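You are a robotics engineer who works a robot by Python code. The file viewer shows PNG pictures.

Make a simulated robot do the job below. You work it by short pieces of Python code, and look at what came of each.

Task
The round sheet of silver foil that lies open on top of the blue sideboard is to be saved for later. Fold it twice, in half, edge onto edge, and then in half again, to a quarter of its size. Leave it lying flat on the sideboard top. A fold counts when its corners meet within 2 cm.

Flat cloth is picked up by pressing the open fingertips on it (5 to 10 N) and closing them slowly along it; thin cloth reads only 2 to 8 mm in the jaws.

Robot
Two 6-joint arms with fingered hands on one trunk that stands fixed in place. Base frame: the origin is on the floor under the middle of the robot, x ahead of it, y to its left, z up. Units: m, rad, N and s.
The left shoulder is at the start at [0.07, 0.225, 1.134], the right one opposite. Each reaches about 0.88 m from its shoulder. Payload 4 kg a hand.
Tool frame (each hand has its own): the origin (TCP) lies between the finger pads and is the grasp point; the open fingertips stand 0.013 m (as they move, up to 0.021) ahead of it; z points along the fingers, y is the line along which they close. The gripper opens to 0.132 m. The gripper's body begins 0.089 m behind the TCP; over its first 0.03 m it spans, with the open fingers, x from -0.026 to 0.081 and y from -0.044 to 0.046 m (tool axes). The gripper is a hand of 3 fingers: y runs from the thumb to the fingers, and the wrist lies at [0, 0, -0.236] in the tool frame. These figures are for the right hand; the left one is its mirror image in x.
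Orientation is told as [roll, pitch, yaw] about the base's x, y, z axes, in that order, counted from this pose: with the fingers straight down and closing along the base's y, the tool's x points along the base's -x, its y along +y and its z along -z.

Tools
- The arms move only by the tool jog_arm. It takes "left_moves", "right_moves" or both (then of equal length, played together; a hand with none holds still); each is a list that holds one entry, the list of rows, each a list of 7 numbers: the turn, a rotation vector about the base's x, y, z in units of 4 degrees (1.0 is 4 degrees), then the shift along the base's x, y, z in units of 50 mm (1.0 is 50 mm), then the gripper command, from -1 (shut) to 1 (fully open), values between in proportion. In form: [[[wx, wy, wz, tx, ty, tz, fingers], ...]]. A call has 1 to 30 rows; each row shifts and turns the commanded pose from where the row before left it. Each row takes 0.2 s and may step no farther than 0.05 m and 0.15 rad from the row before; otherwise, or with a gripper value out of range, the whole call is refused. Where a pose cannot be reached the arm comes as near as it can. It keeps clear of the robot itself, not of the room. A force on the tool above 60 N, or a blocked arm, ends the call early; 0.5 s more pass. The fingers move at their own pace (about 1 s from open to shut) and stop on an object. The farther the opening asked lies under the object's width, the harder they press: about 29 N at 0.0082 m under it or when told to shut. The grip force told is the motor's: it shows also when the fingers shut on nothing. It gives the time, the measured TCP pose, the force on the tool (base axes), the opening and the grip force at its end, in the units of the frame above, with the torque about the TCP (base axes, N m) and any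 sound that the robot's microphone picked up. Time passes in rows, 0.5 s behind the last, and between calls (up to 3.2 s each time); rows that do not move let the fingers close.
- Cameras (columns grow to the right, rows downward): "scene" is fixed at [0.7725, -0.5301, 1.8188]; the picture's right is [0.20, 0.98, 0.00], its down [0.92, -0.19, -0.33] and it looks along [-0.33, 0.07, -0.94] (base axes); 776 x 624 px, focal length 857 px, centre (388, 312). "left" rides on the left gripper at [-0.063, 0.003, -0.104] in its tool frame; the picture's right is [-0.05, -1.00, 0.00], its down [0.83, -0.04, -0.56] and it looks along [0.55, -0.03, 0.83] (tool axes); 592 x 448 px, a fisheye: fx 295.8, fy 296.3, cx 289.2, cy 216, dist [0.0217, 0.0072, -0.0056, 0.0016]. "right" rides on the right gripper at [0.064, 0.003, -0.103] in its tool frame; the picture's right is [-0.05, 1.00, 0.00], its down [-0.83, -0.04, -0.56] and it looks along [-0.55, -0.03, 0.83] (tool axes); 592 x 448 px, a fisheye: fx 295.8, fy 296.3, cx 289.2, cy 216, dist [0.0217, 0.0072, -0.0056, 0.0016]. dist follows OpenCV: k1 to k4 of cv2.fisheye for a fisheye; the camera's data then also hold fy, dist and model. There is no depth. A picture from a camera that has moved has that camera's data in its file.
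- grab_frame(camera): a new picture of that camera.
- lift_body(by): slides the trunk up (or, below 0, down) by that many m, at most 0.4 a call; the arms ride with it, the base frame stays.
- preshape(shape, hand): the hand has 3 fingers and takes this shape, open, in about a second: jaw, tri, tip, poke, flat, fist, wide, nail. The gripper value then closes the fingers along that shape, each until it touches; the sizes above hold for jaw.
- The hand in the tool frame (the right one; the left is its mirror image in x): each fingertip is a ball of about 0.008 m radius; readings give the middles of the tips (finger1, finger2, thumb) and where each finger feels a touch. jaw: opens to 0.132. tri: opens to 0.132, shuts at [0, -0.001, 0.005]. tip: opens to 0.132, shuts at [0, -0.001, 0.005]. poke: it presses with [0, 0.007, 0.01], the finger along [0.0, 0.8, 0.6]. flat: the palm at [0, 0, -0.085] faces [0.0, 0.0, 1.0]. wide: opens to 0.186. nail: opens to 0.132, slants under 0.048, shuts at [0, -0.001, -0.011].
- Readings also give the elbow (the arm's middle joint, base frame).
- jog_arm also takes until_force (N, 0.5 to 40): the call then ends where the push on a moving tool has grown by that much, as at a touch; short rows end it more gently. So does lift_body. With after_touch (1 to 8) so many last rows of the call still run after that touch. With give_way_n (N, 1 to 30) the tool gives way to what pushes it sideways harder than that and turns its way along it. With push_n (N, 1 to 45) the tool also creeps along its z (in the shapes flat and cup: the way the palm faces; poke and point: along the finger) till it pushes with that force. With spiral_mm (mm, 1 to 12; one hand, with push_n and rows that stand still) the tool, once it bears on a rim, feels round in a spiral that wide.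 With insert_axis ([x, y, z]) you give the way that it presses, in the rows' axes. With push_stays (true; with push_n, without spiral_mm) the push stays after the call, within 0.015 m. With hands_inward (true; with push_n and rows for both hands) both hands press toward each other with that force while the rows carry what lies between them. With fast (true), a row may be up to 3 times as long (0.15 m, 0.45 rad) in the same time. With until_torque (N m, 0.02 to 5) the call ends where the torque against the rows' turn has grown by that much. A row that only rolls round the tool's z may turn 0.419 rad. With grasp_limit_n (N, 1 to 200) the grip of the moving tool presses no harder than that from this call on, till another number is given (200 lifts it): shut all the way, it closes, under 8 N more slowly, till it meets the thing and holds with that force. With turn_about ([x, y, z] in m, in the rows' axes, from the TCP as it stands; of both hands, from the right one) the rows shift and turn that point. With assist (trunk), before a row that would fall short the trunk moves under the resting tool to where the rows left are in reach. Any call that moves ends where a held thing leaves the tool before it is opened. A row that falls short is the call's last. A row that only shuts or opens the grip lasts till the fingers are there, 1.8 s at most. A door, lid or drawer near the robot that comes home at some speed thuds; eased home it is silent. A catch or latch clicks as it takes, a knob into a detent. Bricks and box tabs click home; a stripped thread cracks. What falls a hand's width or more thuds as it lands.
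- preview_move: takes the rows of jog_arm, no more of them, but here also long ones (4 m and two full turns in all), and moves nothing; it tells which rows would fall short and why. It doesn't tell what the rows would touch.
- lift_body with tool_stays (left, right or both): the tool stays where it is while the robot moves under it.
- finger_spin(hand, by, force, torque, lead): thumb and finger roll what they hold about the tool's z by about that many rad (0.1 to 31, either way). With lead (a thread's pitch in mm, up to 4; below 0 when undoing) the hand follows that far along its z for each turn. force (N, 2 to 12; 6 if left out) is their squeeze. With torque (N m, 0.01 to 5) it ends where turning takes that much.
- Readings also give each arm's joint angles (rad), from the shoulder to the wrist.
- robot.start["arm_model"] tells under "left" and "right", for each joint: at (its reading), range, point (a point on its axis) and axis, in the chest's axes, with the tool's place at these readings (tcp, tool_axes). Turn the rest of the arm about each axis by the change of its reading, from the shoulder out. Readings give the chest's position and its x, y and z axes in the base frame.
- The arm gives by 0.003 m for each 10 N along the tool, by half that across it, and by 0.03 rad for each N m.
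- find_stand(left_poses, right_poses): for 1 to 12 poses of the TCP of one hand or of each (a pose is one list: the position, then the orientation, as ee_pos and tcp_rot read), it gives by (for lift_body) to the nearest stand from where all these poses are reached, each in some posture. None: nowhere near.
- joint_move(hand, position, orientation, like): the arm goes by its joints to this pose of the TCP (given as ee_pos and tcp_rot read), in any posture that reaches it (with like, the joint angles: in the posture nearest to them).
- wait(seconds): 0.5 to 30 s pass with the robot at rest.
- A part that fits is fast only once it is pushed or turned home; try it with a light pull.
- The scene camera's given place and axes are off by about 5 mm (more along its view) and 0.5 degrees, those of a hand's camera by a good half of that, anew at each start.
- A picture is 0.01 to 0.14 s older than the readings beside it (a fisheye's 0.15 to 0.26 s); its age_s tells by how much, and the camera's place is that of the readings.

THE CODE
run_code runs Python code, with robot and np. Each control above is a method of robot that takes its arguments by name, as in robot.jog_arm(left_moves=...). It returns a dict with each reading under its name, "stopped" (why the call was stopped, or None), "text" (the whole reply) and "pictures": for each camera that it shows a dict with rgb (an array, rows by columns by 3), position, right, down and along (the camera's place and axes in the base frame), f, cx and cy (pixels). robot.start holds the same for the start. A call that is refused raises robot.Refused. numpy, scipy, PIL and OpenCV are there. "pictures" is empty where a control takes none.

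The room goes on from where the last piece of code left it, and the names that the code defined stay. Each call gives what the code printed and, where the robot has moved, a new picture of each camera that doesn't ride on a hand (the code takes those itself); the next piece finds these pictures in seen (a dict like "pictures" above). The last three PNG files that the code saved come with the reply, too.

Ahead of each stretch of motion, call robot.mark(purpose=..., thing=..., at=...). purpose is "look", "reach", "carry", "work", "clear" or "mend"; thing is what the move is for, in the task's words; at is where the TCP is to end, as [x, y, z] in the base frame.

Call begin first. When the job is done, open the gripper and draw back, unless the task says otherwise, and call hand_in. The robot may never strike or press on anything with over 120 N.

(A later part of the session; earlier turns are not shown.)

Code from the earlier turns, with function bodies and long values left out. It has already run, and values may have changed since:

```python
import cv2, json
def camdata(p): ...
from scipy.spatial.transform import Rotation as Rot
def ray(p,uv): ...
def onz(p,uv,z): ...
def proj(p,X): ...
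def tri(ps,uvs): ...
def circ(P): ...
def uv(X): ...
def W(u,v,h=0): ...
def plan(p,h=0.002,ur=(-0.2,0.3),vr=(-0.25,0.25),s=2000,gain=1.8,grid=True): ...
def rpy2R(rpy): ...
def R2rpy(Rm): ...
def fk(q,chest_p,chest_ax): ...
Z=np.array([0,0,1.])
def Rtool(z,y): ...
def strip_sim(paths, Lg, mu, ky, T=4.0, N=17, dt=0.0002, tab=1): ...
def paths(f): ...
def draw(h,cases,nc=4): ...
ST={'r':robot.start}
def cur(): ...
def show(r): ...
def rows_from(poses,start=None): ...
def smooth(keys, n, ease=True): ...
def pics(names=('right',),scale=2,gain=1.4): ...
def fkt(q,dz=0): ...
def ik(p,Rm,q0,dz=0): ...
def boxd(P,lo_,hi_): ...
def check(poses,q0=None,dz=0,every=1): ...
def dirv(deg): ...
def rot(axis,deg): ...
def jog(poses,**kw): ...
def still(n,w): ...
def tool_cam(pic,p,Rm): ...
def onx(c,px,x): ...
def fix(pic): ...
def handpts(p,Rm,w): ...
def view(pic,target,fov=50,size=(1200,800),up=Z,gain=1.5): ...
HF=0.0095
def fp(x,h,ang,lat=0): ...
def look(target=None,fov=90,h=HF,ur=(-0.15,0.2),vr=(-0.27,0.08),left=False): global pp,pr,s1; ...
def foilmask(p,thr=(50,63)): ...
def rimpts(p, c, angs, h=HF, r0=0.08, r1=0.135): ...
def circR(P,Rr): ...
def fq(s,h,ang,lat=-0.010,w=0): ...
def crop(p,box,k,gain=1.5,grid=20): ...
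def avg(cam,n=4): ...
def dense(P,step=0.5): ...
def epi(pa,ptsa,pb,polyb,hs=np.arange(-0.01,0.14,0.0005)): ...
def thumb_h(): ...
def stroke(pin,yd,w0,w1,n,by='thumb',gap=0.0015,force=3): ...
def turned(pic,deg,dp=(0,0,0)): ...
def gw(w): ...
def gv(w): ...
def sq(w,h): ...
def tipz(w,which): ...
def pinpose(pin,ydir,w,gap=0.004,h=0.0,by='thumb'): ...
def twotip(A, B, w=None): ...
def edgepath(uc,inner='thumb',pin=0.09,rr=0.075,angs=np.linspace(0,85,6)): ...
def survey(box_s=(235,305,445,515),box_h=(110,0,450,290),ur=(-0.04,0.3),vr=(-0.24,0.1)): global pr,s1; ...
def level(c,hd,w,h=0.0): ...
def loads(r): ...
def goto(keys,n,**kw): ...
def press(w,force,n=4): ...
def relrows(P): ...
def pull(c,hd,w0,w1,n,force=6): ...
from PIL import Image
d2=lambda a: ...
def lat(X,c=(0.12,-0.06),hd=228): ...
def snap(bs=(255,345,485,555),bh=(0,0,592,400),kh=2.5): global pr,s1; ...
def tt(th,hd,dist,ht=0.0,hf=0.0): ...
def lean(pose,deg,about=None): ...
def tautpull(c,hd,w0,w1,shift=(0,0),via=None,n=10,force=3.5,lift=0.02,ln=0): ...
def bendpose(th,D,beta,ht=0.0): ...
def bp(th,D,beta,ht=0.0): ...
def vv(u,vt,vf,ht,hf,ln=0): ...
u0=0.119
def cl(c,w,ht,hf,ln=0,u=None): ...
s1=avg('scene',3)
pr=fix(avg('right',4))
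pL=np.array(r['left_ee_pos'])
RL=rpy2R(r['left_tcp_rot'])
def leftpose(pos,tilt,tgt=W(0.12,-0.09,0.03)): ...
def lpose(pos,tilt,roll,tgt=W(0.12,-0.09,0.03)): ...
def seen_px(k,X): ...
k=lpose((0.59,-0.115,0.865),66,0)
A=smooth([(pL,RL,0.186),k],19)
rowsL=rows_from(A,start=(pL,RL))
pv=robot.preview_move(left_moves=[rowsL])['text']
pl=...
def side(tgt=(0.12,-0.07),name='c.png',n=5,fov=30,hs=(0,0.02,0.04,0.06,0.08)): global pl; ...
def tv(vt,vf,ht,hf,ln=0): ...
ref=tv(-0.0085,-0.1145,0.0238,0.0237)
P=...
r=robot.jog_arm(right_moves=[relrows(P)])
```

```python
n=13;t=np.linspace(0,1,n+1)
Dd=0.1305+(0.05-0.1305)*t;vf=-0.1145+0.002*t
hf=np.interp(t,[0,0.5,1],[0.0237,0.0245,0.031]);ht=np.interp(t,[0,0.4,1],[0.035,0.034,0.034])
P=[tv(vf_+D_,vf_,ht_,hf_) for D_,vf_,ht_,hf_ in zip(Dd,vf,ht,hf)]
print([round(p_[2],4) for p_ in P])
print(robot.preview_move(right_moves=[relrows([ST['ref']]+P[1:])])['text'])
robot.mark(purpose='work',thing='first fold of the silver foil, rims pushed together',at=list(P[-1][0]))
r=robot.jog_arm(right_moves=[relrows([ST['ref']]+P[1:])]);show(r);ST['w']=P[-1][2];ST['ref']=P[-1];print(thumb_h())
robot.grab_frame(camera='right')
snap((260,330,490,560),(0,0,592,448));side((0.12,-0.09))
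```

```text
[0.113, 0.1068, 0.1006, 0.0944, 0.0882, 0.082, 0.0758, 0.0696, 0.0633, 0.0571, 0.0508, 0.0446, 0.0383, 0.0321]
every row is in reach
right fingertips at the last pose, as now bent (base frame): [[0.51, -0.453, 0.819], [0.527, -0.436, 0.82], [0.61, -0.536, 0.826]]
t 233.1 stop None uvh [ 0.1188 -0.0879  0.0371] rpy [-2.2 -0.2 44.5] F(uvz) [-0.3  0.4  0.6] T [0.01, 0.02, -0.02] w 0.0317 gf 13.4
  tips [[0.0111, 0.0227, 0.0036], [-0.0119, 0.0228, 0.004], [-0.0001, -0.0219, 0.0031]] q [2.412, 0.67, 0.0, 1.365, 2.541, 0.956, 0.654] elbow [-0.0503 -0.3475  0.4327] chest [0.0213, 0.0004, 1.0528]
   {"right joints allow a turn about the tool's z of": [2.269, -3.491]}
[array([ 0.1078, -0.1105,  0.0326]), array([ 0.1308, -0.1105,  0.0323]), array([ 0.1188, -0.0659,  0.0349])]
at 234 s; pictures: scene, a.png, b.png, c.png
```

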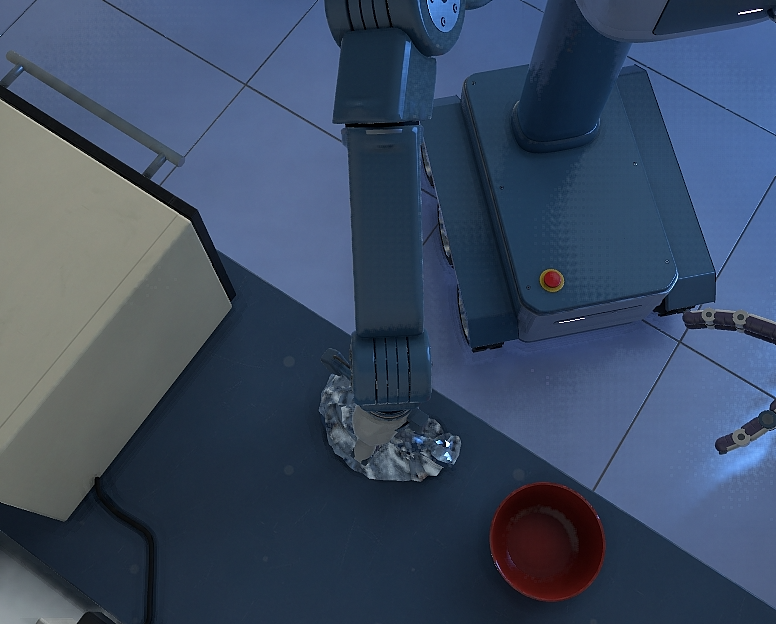

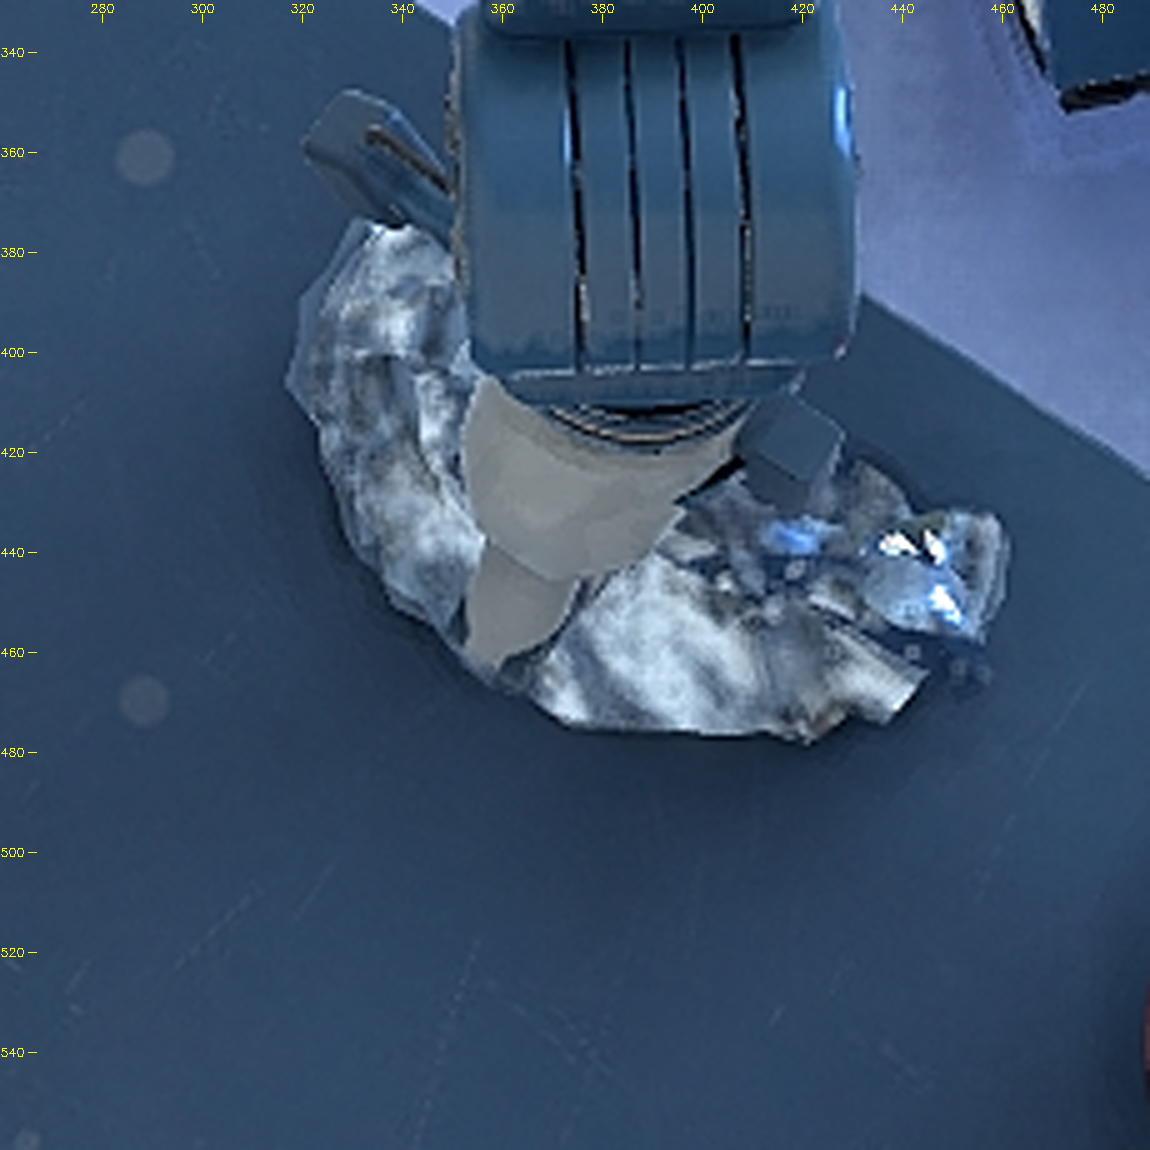

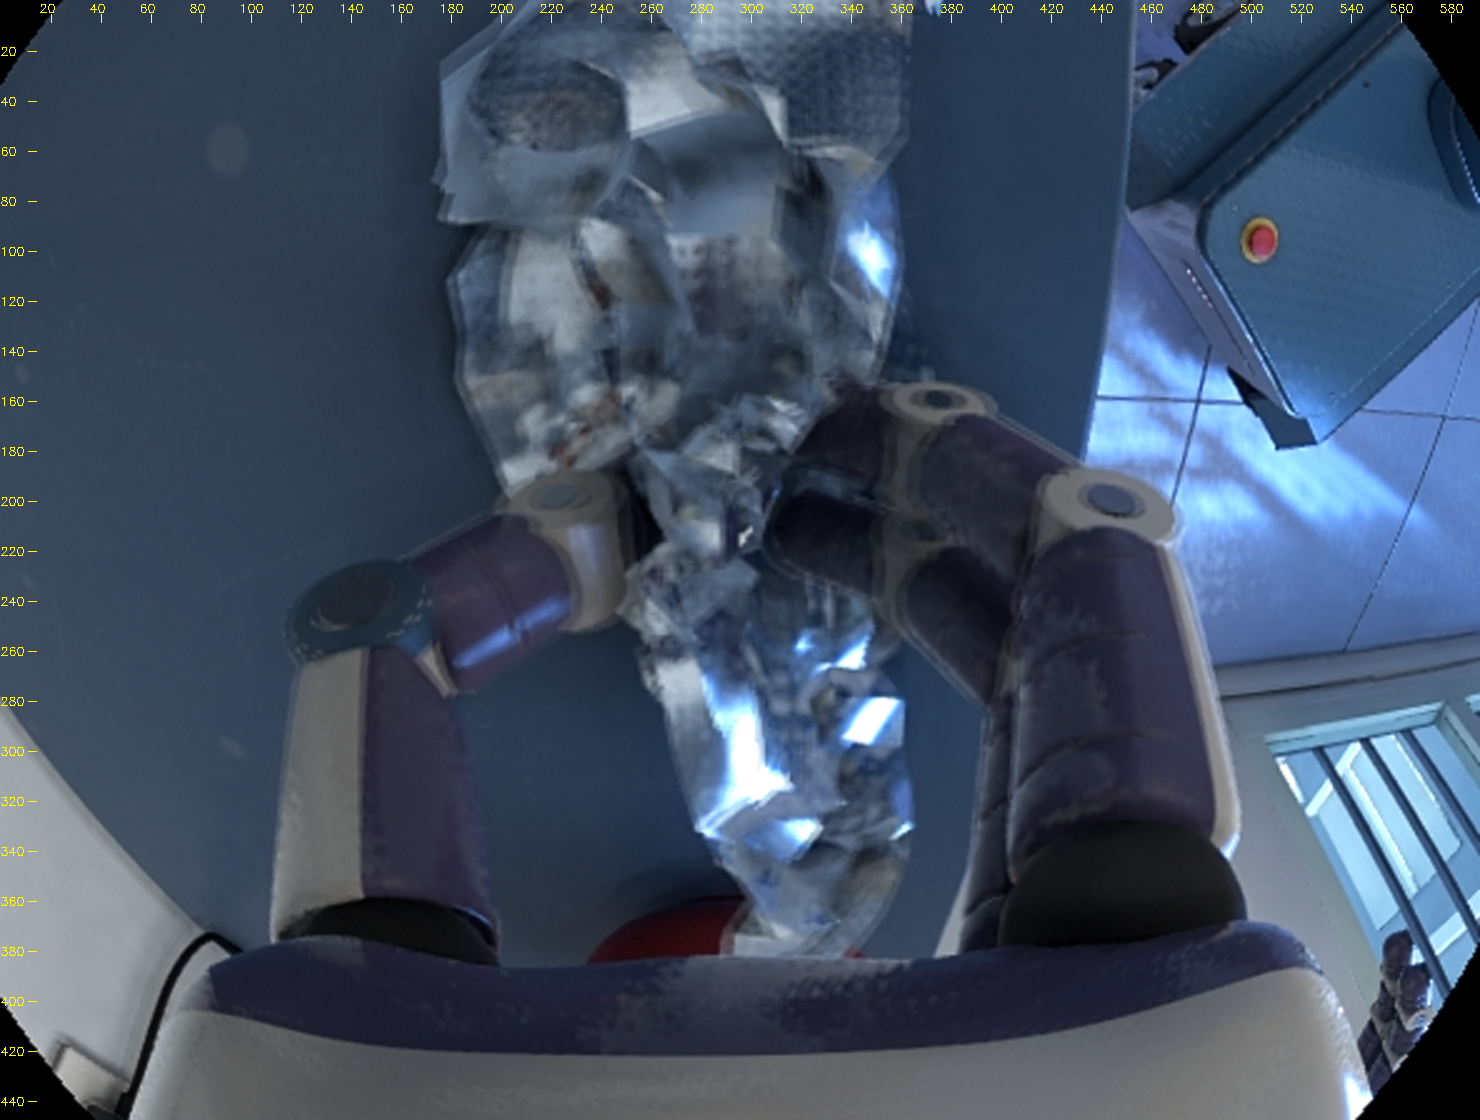

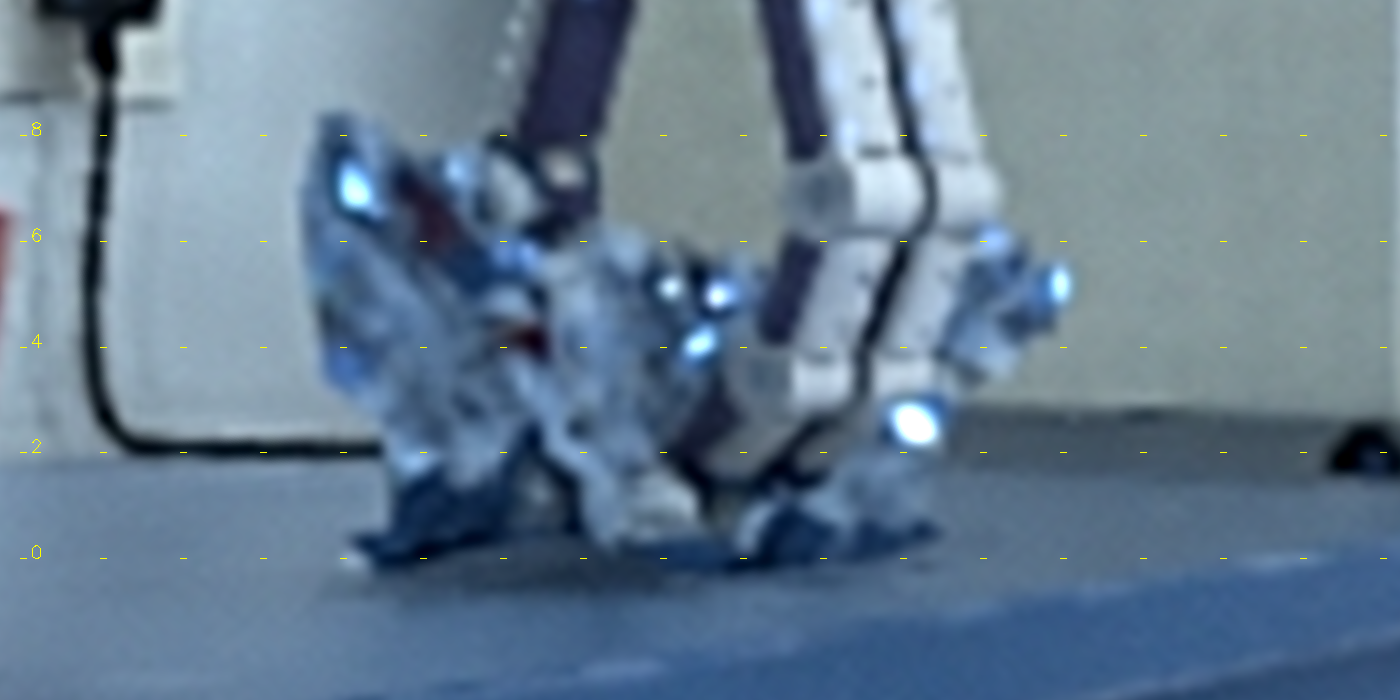

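```python
snap((290,350,480,520),(100,0,480,400),3.2);side((0.12,-0.09))
r=robot.grab_frame(camera='right');print(r['text'])
```

```text
taken
at 234 s; pictures: a.png, b.png, c.png
```

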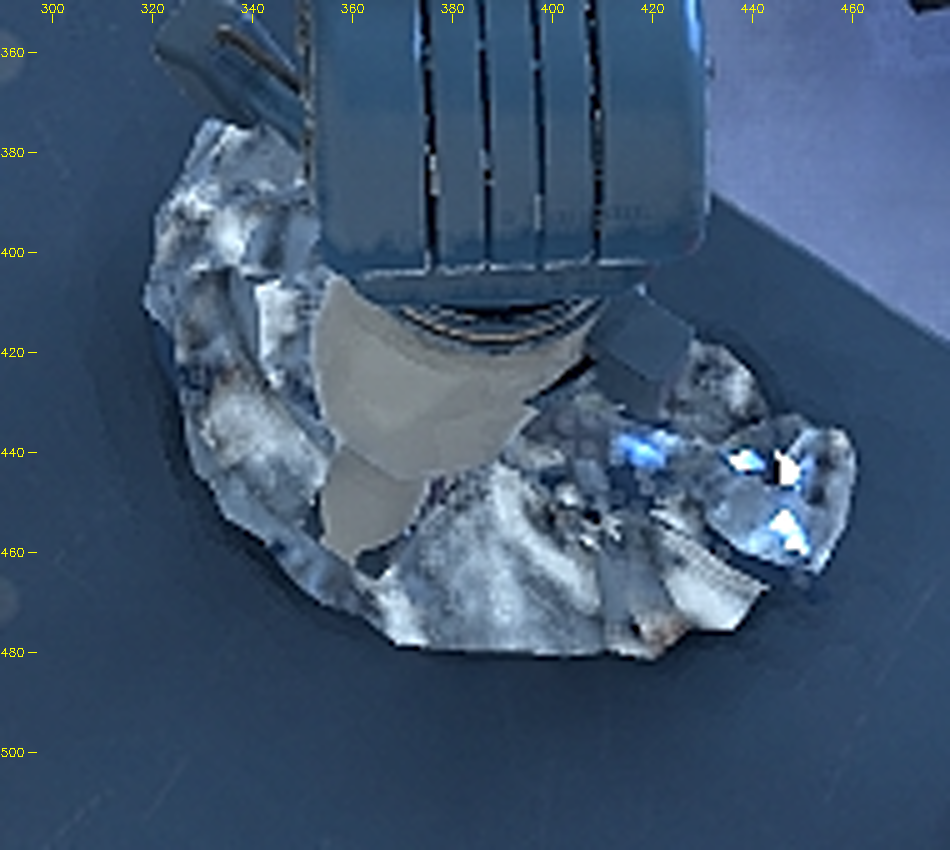

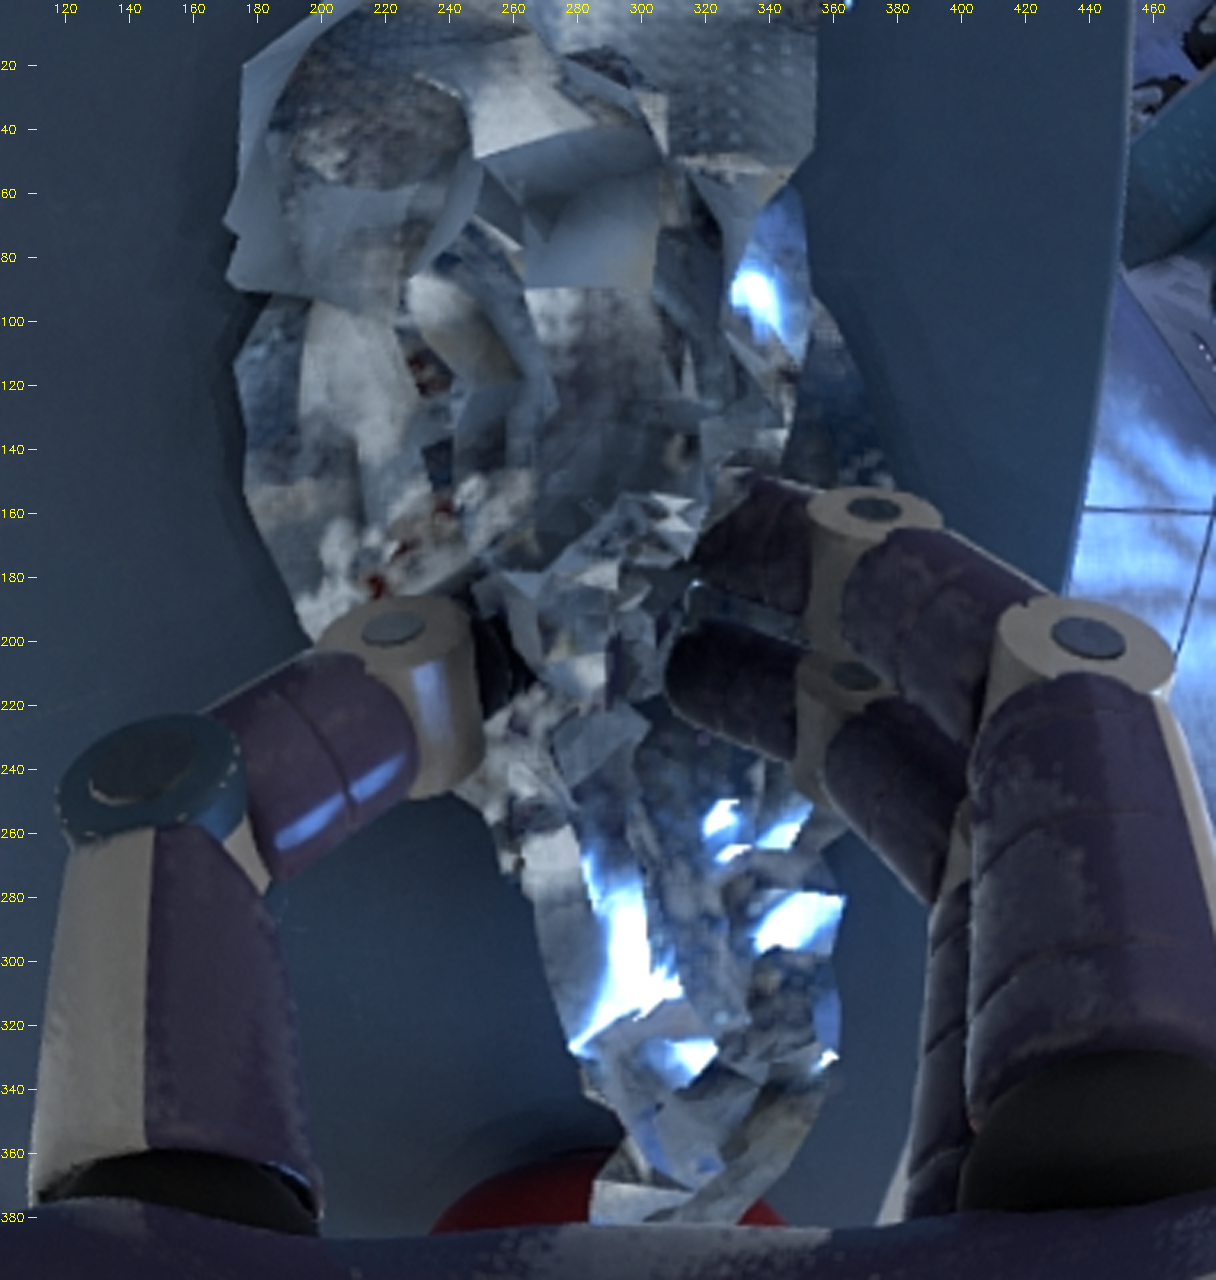

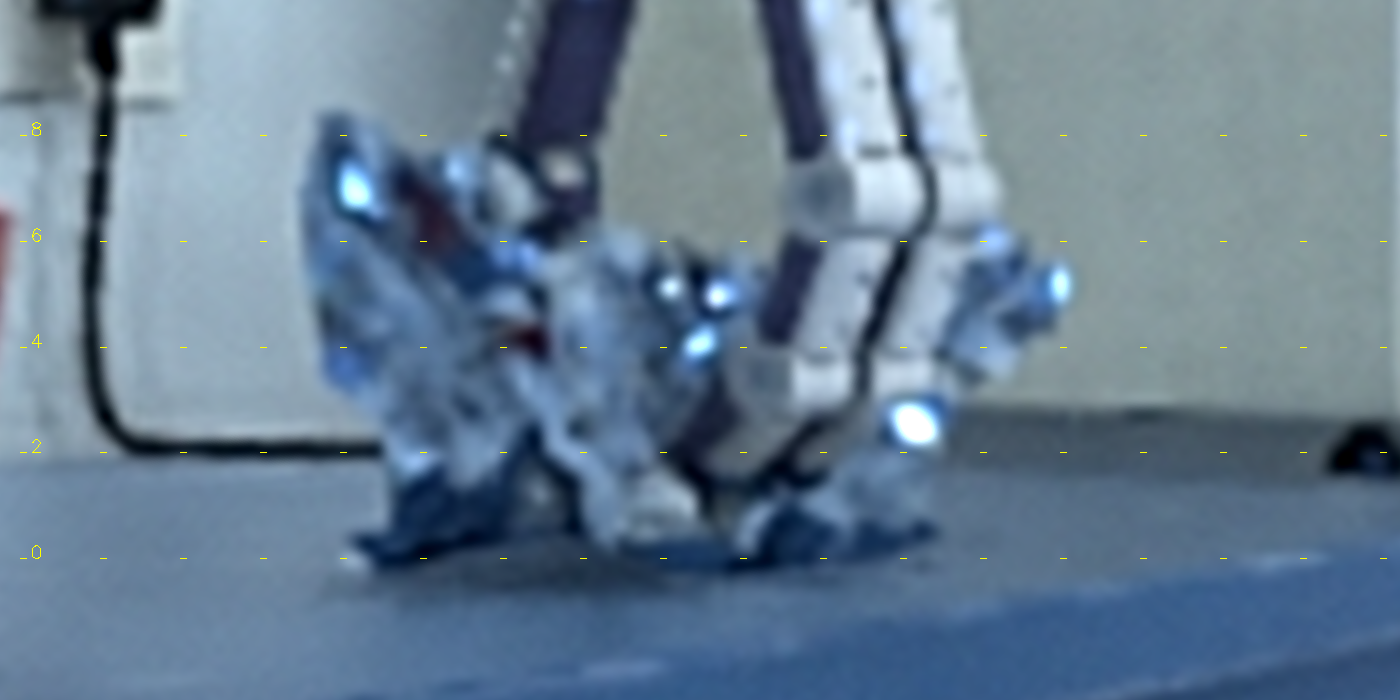

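```python
robot.mark(purpose='mend',thing='gathered silver foil',at=list(tv(-0.047,-0.124,0.03,0.03)[0]))
P=[ST['ref'],tv(-0.058,-0.117,0.035,0.033),tv(-0.052,-0.121,0.035,0.034),tv(-0.047,-0.125,0.033,0.033)]
print([round(p_[2],4) for p_ in P])
r=robot.jog_arm(right_moves=[relrows(P)]);show(r);ST['w']=P[-1][2];ST['ref']=P[-1];print(thumb_h())
robot.grab_frame(camera='right')
snap((290,350,480,520),(100,0,480,400),3.2)
Image.fromarray(np.hstack([plan(s1,h=HF+0.004,ur=(-0.02,0.28),vr=(-0.19,0.02),s=2600,gain=1.6),plan(pr,h=HF+0.004,ur=(-0.02,0.28),vr=(-0.19,0.02),s=2600,gain=1.6)])).save('c.png')
```

```text
[0.0321, 0.041, 0.051, 0.06]
t 235.0 stop None uvh [ 0.1196 -0.0855  0.0377] rpy [ 0.5 -0.1 44.6] F(uvz) [-0.3  0.6  0.8] T [0.01, 0.02, 0.03] w 0.0583 gf 0.0
  tips [[0.0118, 0.0377, 0.0059], [-0.0118, 0.0368, 0.005], [0.0007, -0.0382, 0.004]] q [2.372, 0.656, 0.0, 1.295, 2.615, 1.016, 0.592] elbow [-0.0409 -0.343   0.429 ] chest [0.0213, 0.0005, 1.0528]
   {"right joints allow a turn about the tool's z of": [2.443, -3.491]}
[array([ 0.1078, -0.1232,  0.0321]), array([ 0.1314, -0.1223,  0.033 ]), array([ 0.119 , -0.0473,  0.0334])]
at 235 s; pictures: scene, a.png, b.png, c.png
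```

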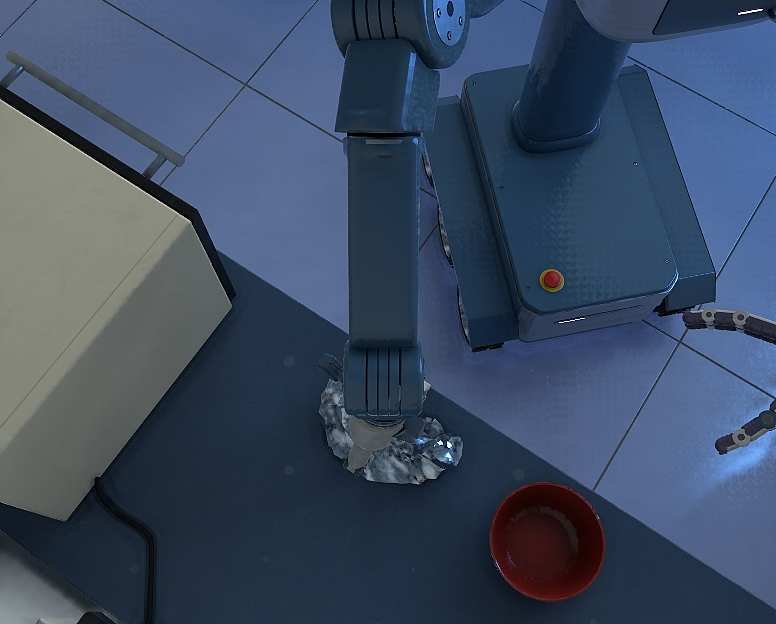

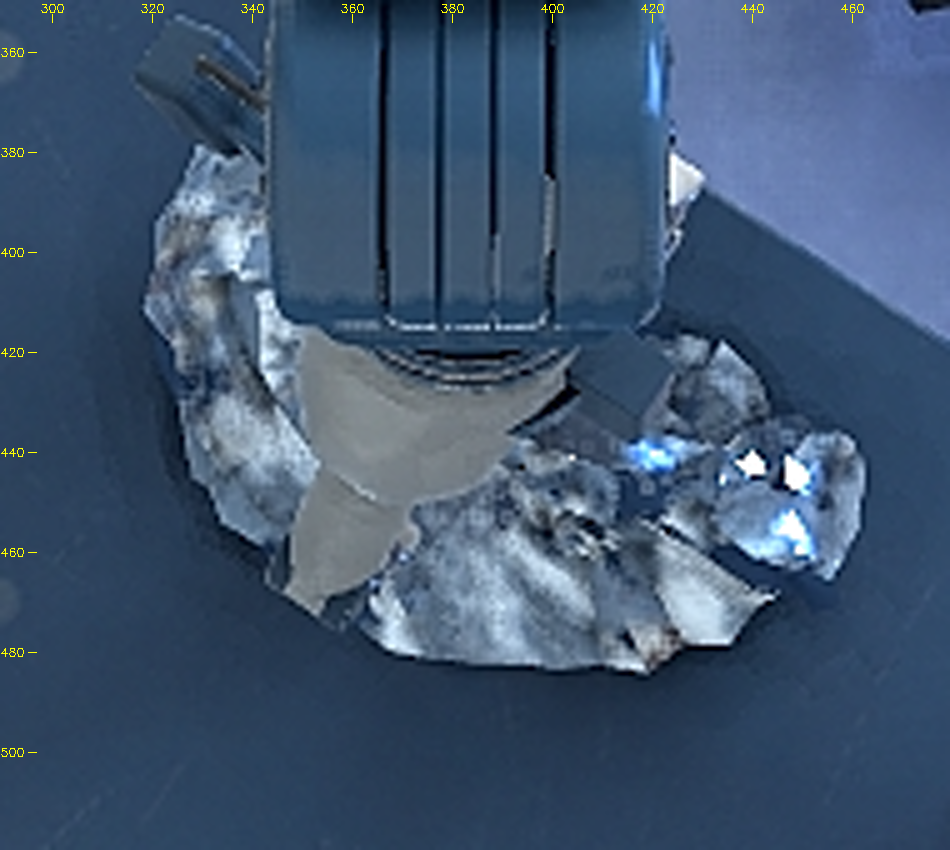

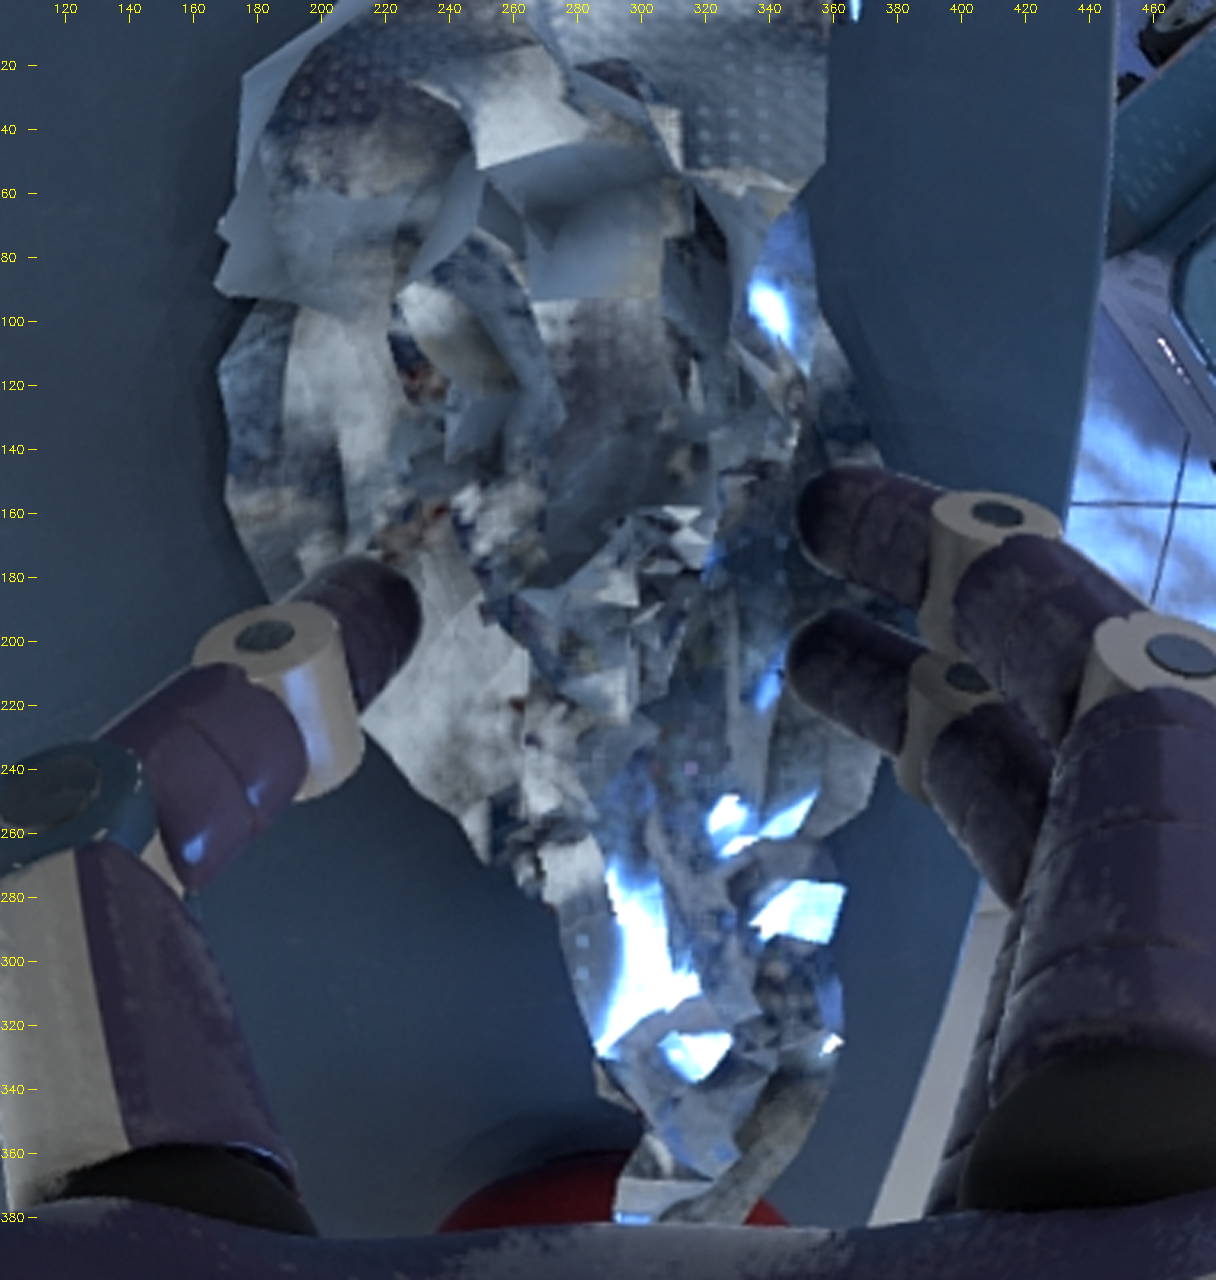

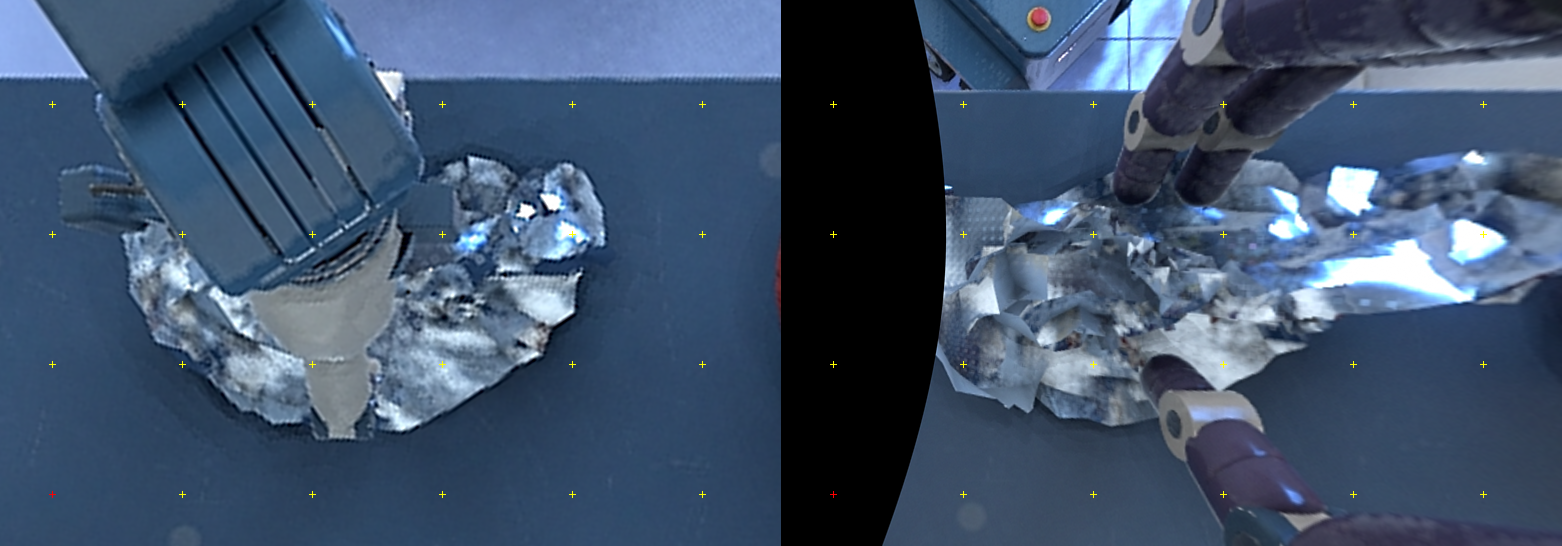

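```python
k1=tv(-0.041,-0.125,0.026,0.026);k2=tv(-0.041,-0.125,0.0208,0.0205);w0=k2[2]
r=robot.jog_arm(right_moves=[relrows([ST['ref'],(k1[0],k1[1],w0),k2])]);show(r);print(thumb_h(),np.round(loads(r),2));ST['w']=w0
ws=np.r_[np.linspace(w0,0.124,9),np.linspace(0.124,0.168,11)[1:]]
cs=np.interp(ws,[w0,0.168],[-0.083,-0.0615])
P=[cl(c_,w_,0.0208,0.0205) for c_,w_ in zip(cs,ws)]
Pl=(P[-1][0]+0.02*Z,P[-1][1],0.172)
pv=robot.preview_move(right_moves=[relrows(P+[Pl])])['text'];print(pv)
if pv.startswith('every') and r['right_wrist_force'][2]<5:
    r=robot.jog_arm(right_moves=[still(2,w0)+relrows(P+[Pl])],push_n=3.2);show(r);ST['w']=0.172;print(thumb_h())
snap((260,330,490,560),(0,0,592,448));side((0.12,-0.06))
```

```text
t 235.8 stop None uvh [ 0.1191 -0.0825  0.0259] rpy [ 0.3 -0.1 44.6] F(uvz) [ 0.3 -0.   0.7] T [-0.02, 0.0, 0.0] w 0.0656 gf 0.1
  tips [[0.0117, 0.0412, 0.0053], [-0.0123, 0.041, 0.0046], [-0.0005, -0.0421, 0.0036]] q [2.339, 0.656, 0.0, 1.281, 2.627, 0.997, 0.579] elbow [-0.0383 -0.3413  0.4208] chest [0.0212, 0.0006, 1.0528]
   {"right joints allow a turn about the tool's z of": [2.443, -3.491]}
[array([ 0.1074, -0.1238,  0.0208]), array([ 0.1314, -0.1236,  0.0216]), array([ 0.1196, -0.0405,  0.022 ])] [0.7  0.18 0.52 0.01]
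every row is in reach
right fingertips at the last pose, as now bent (base frame): [[0.545, -0.488, 0.82], [0.562, -0.471, 0.82], [0.611, -0.538, 0.821]]
t 240.5 stop None uvh [ 0.1181 -0.0613  0.0307] rpy [ 0.1 -0.2 44.5] F(uvz) [ 0.3 -0.  -0.9] T [0.0, 0.02, -0.01] w 0.1731 gf 0.1
  tips [[0.0122, 0.0929, -0.0063], [-0.012, 0.0944, -0.0078], [-0.0002, -0.0956, -0.0101]] q [2.276, 0.639, 0.0, 1.155, 2.695, 1.044, 0.51] elbow [-0.0292 -0.331   0.4091] chest [0.0195, 0.0003, 1.0544]
   {"right joints allow a turn about the tool's z of": [2.443, -3.491]}
[array([ 0.1061, -0.1542,  0.0371]), array([ 0.1303, -0.1557,  0.0387]), array([0.118 , 0.0343, 0.0406])]
at 241 s; pictures: scene, a.png, b.png, c.png
```

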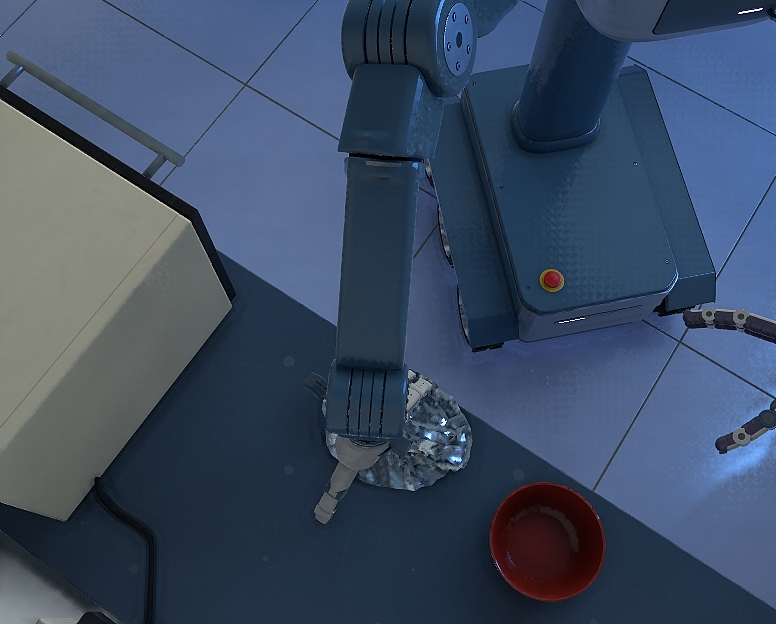

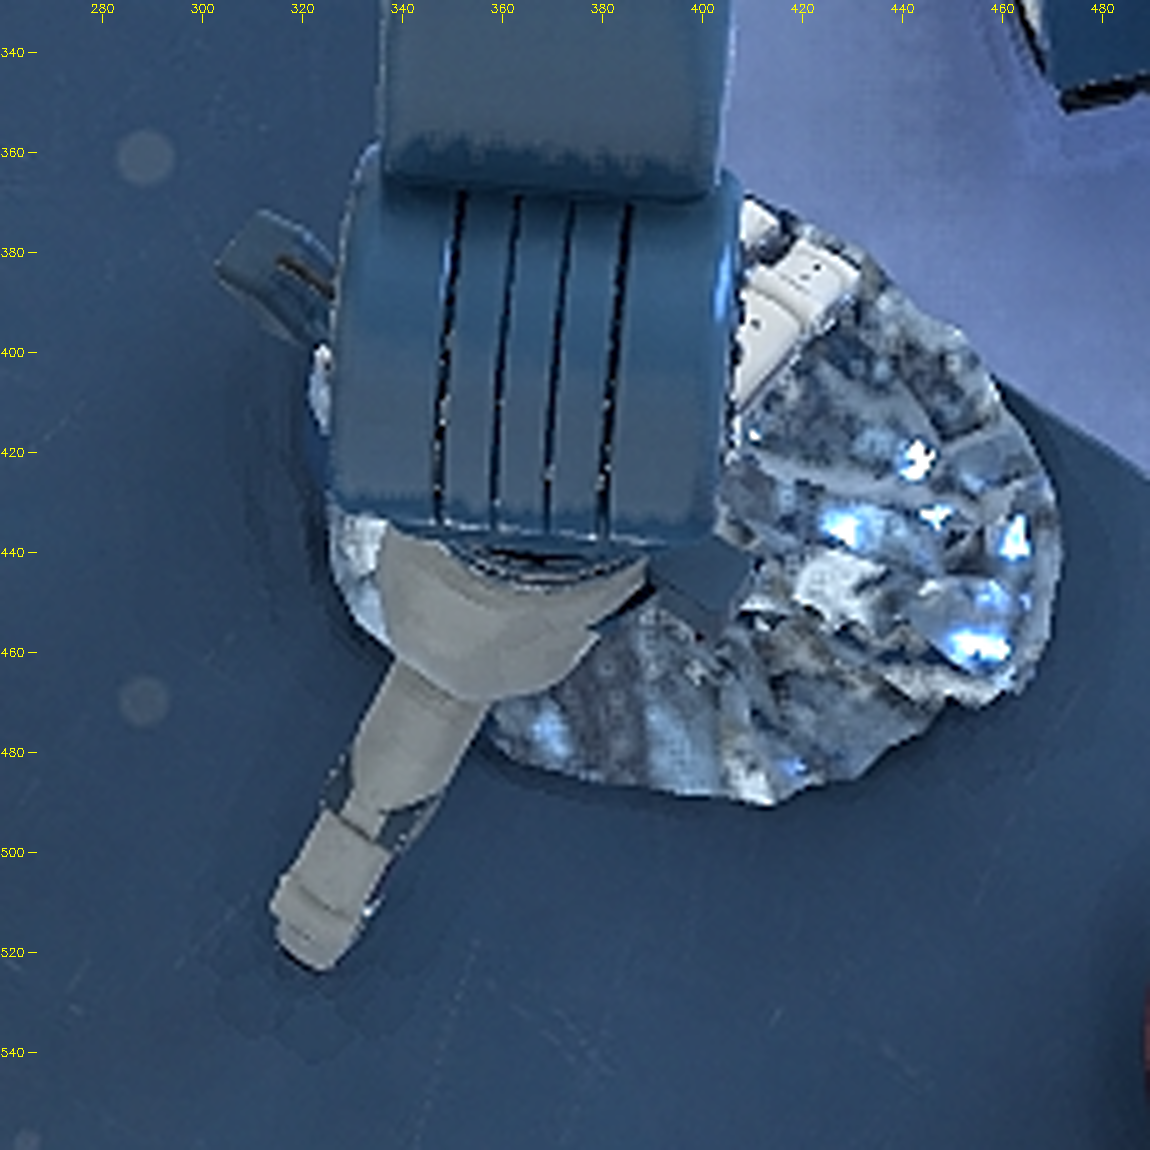

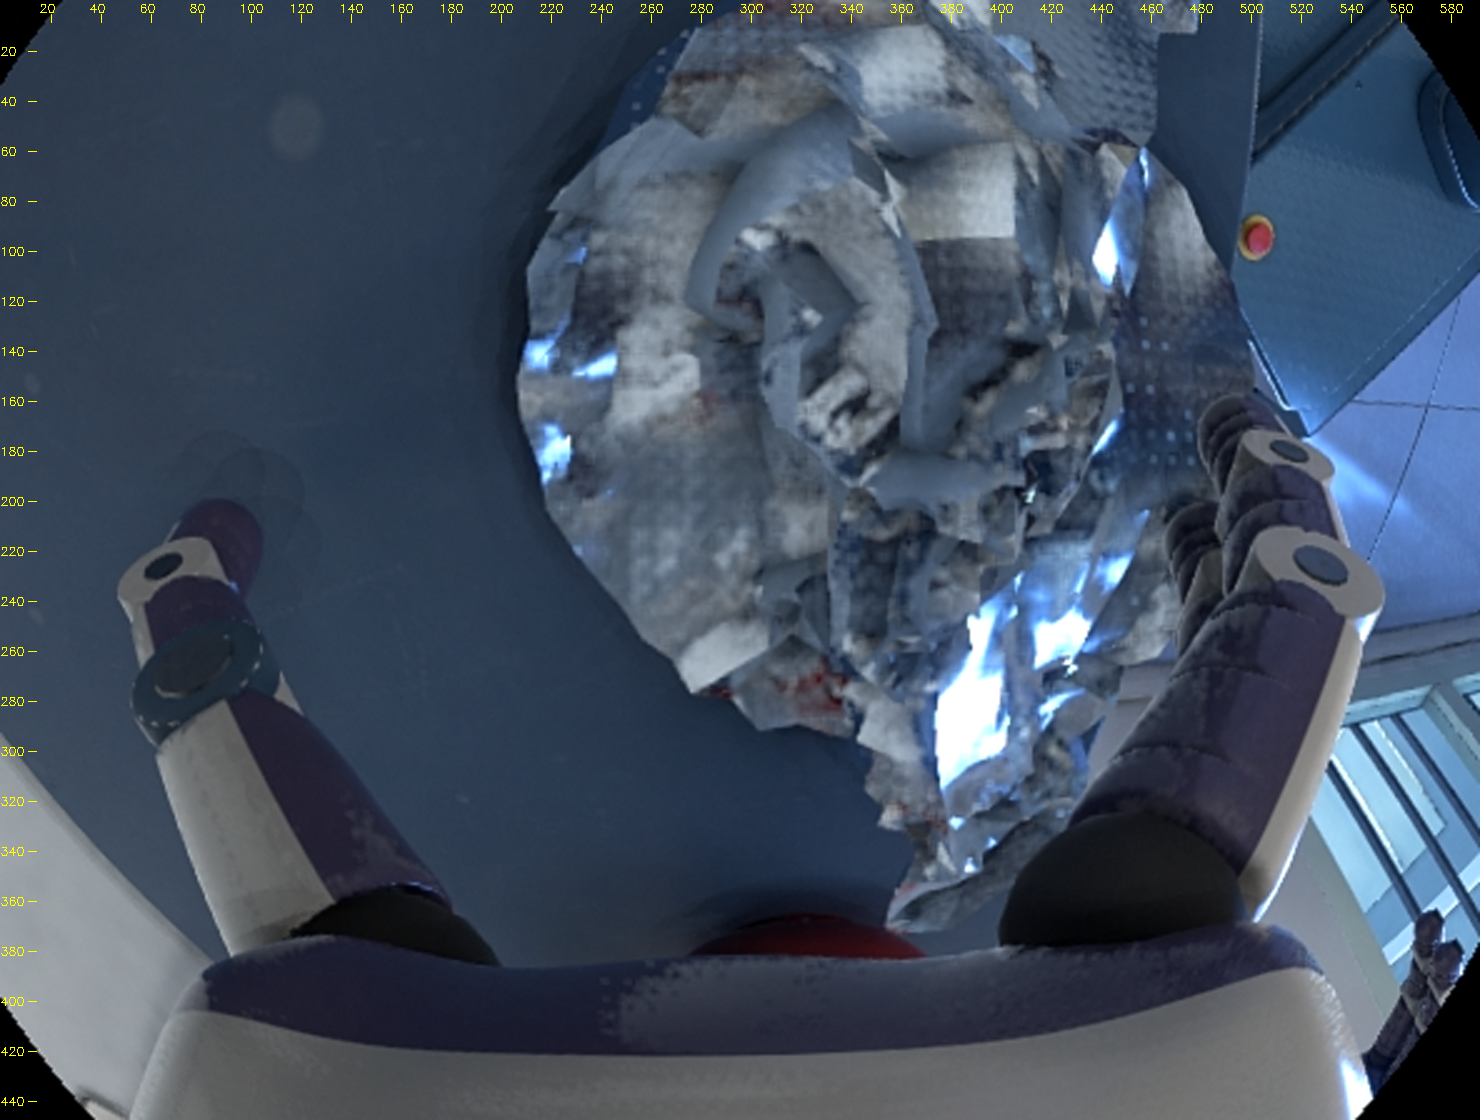

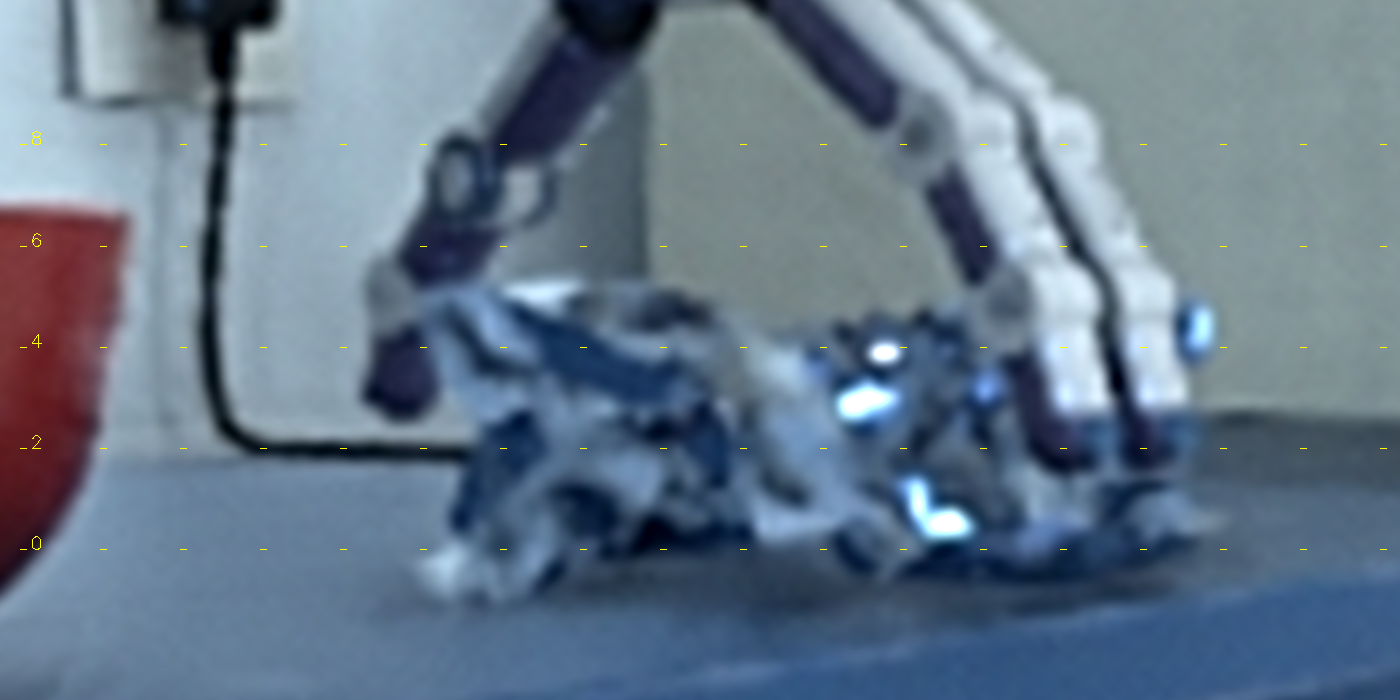

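```python
u0=0.124
k3=tv(-0.040,-0.151,0.0205,0.0208);w0=k3[2]
P=[tv(0.012,-0.154,0.043,0.04),tv(-0.02,-0.152,0.044,0.04),tv(-0.040,-0.151,0.044,0.04),tv(-0.040,-0.151,0.04,0.037),tv(-0.040,-0.151,0.032,0.031),tv(-0.040,-0.151,0.025,0.025),tv(-0.040,-0.151,0.0215,0.0218)]
P=P[:2]+[(a,b,w0) for a,b,_ in P[2:]]
r=jog(P);ST['w']=w0;print(thumb_h(),np.round(loads(r),2))
r=press(w0,3.2,3)
snap((260,330,490,560),(0,0,592,448))
```

```text
t 242.4 stop None uvh [ 0.126  -0.0938  0.0261] rpy [ 1.   0.2 44.8] F(uvz) [-0.5  0.2  0.3] T [0.02, 0.05, -0.02] w 0.0921 gf 0.1
  tips [[0.0113, 0.0506, 0.0049], [-0.0126, 0.0514, 0.0055], [0.0002, -0.0556, 0.0047]] q [2.356, 0.644, 0.0, 1.325, 2.62, 0.991, 0.607] elbow [-0.0396 -0.3435  0.4232] chest [0.02, -0.0, 1.0544]
   {"right joints allow a turn about the tool's z of": [2.443, -3.491]}
[array([ 0.1146, -0.1445,  0.0221]), array([ 0.1384, -0.1453,  0.0215]), array([ 0.126 , -0.0383,  0.0204])] [ 0.3   0.6  -0.3  -0.05]
t 243.5 stop None uvh [ 0.1243 -0.0951  0.023 ] rpy [ 0.8  0.2 44.9] F(uvz) [-0.  -0.3  3.3] T [-0.08, -0.01, 0.01] w 0.0898 gf 0.0
  tips [[0.0119, 0.0538, 0.005], [-0.0127, 0.0543, 0.0051], [0.0001, -0.0559, 0.0043]] q [2.353, 0.646, 0.0, 1.33, 2.618, 0.979, 0.607] elbow [-0.0335 -0.3426  0.427 ] chest [0.0198, 0.0003, 1.0544]
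   {'left_mean force': [-0.22, 0.03, -0.16], 'right_mean force': [-0.11, 0.01, 1.59], "right joints allow a turn about the tool's z of": [2.443, -3.491]}
  balls [array([ 0.1121, -0.149 ,  0.0188]), array([ 0.1367, -0.1496,  0.0186]), array([ 0.1244, -0.0393,  0.0179])] load total/fingers/thumb [3.3  1.06 2.24 0.06]
at 243 s; pictures: scene, a.png, b.png
```

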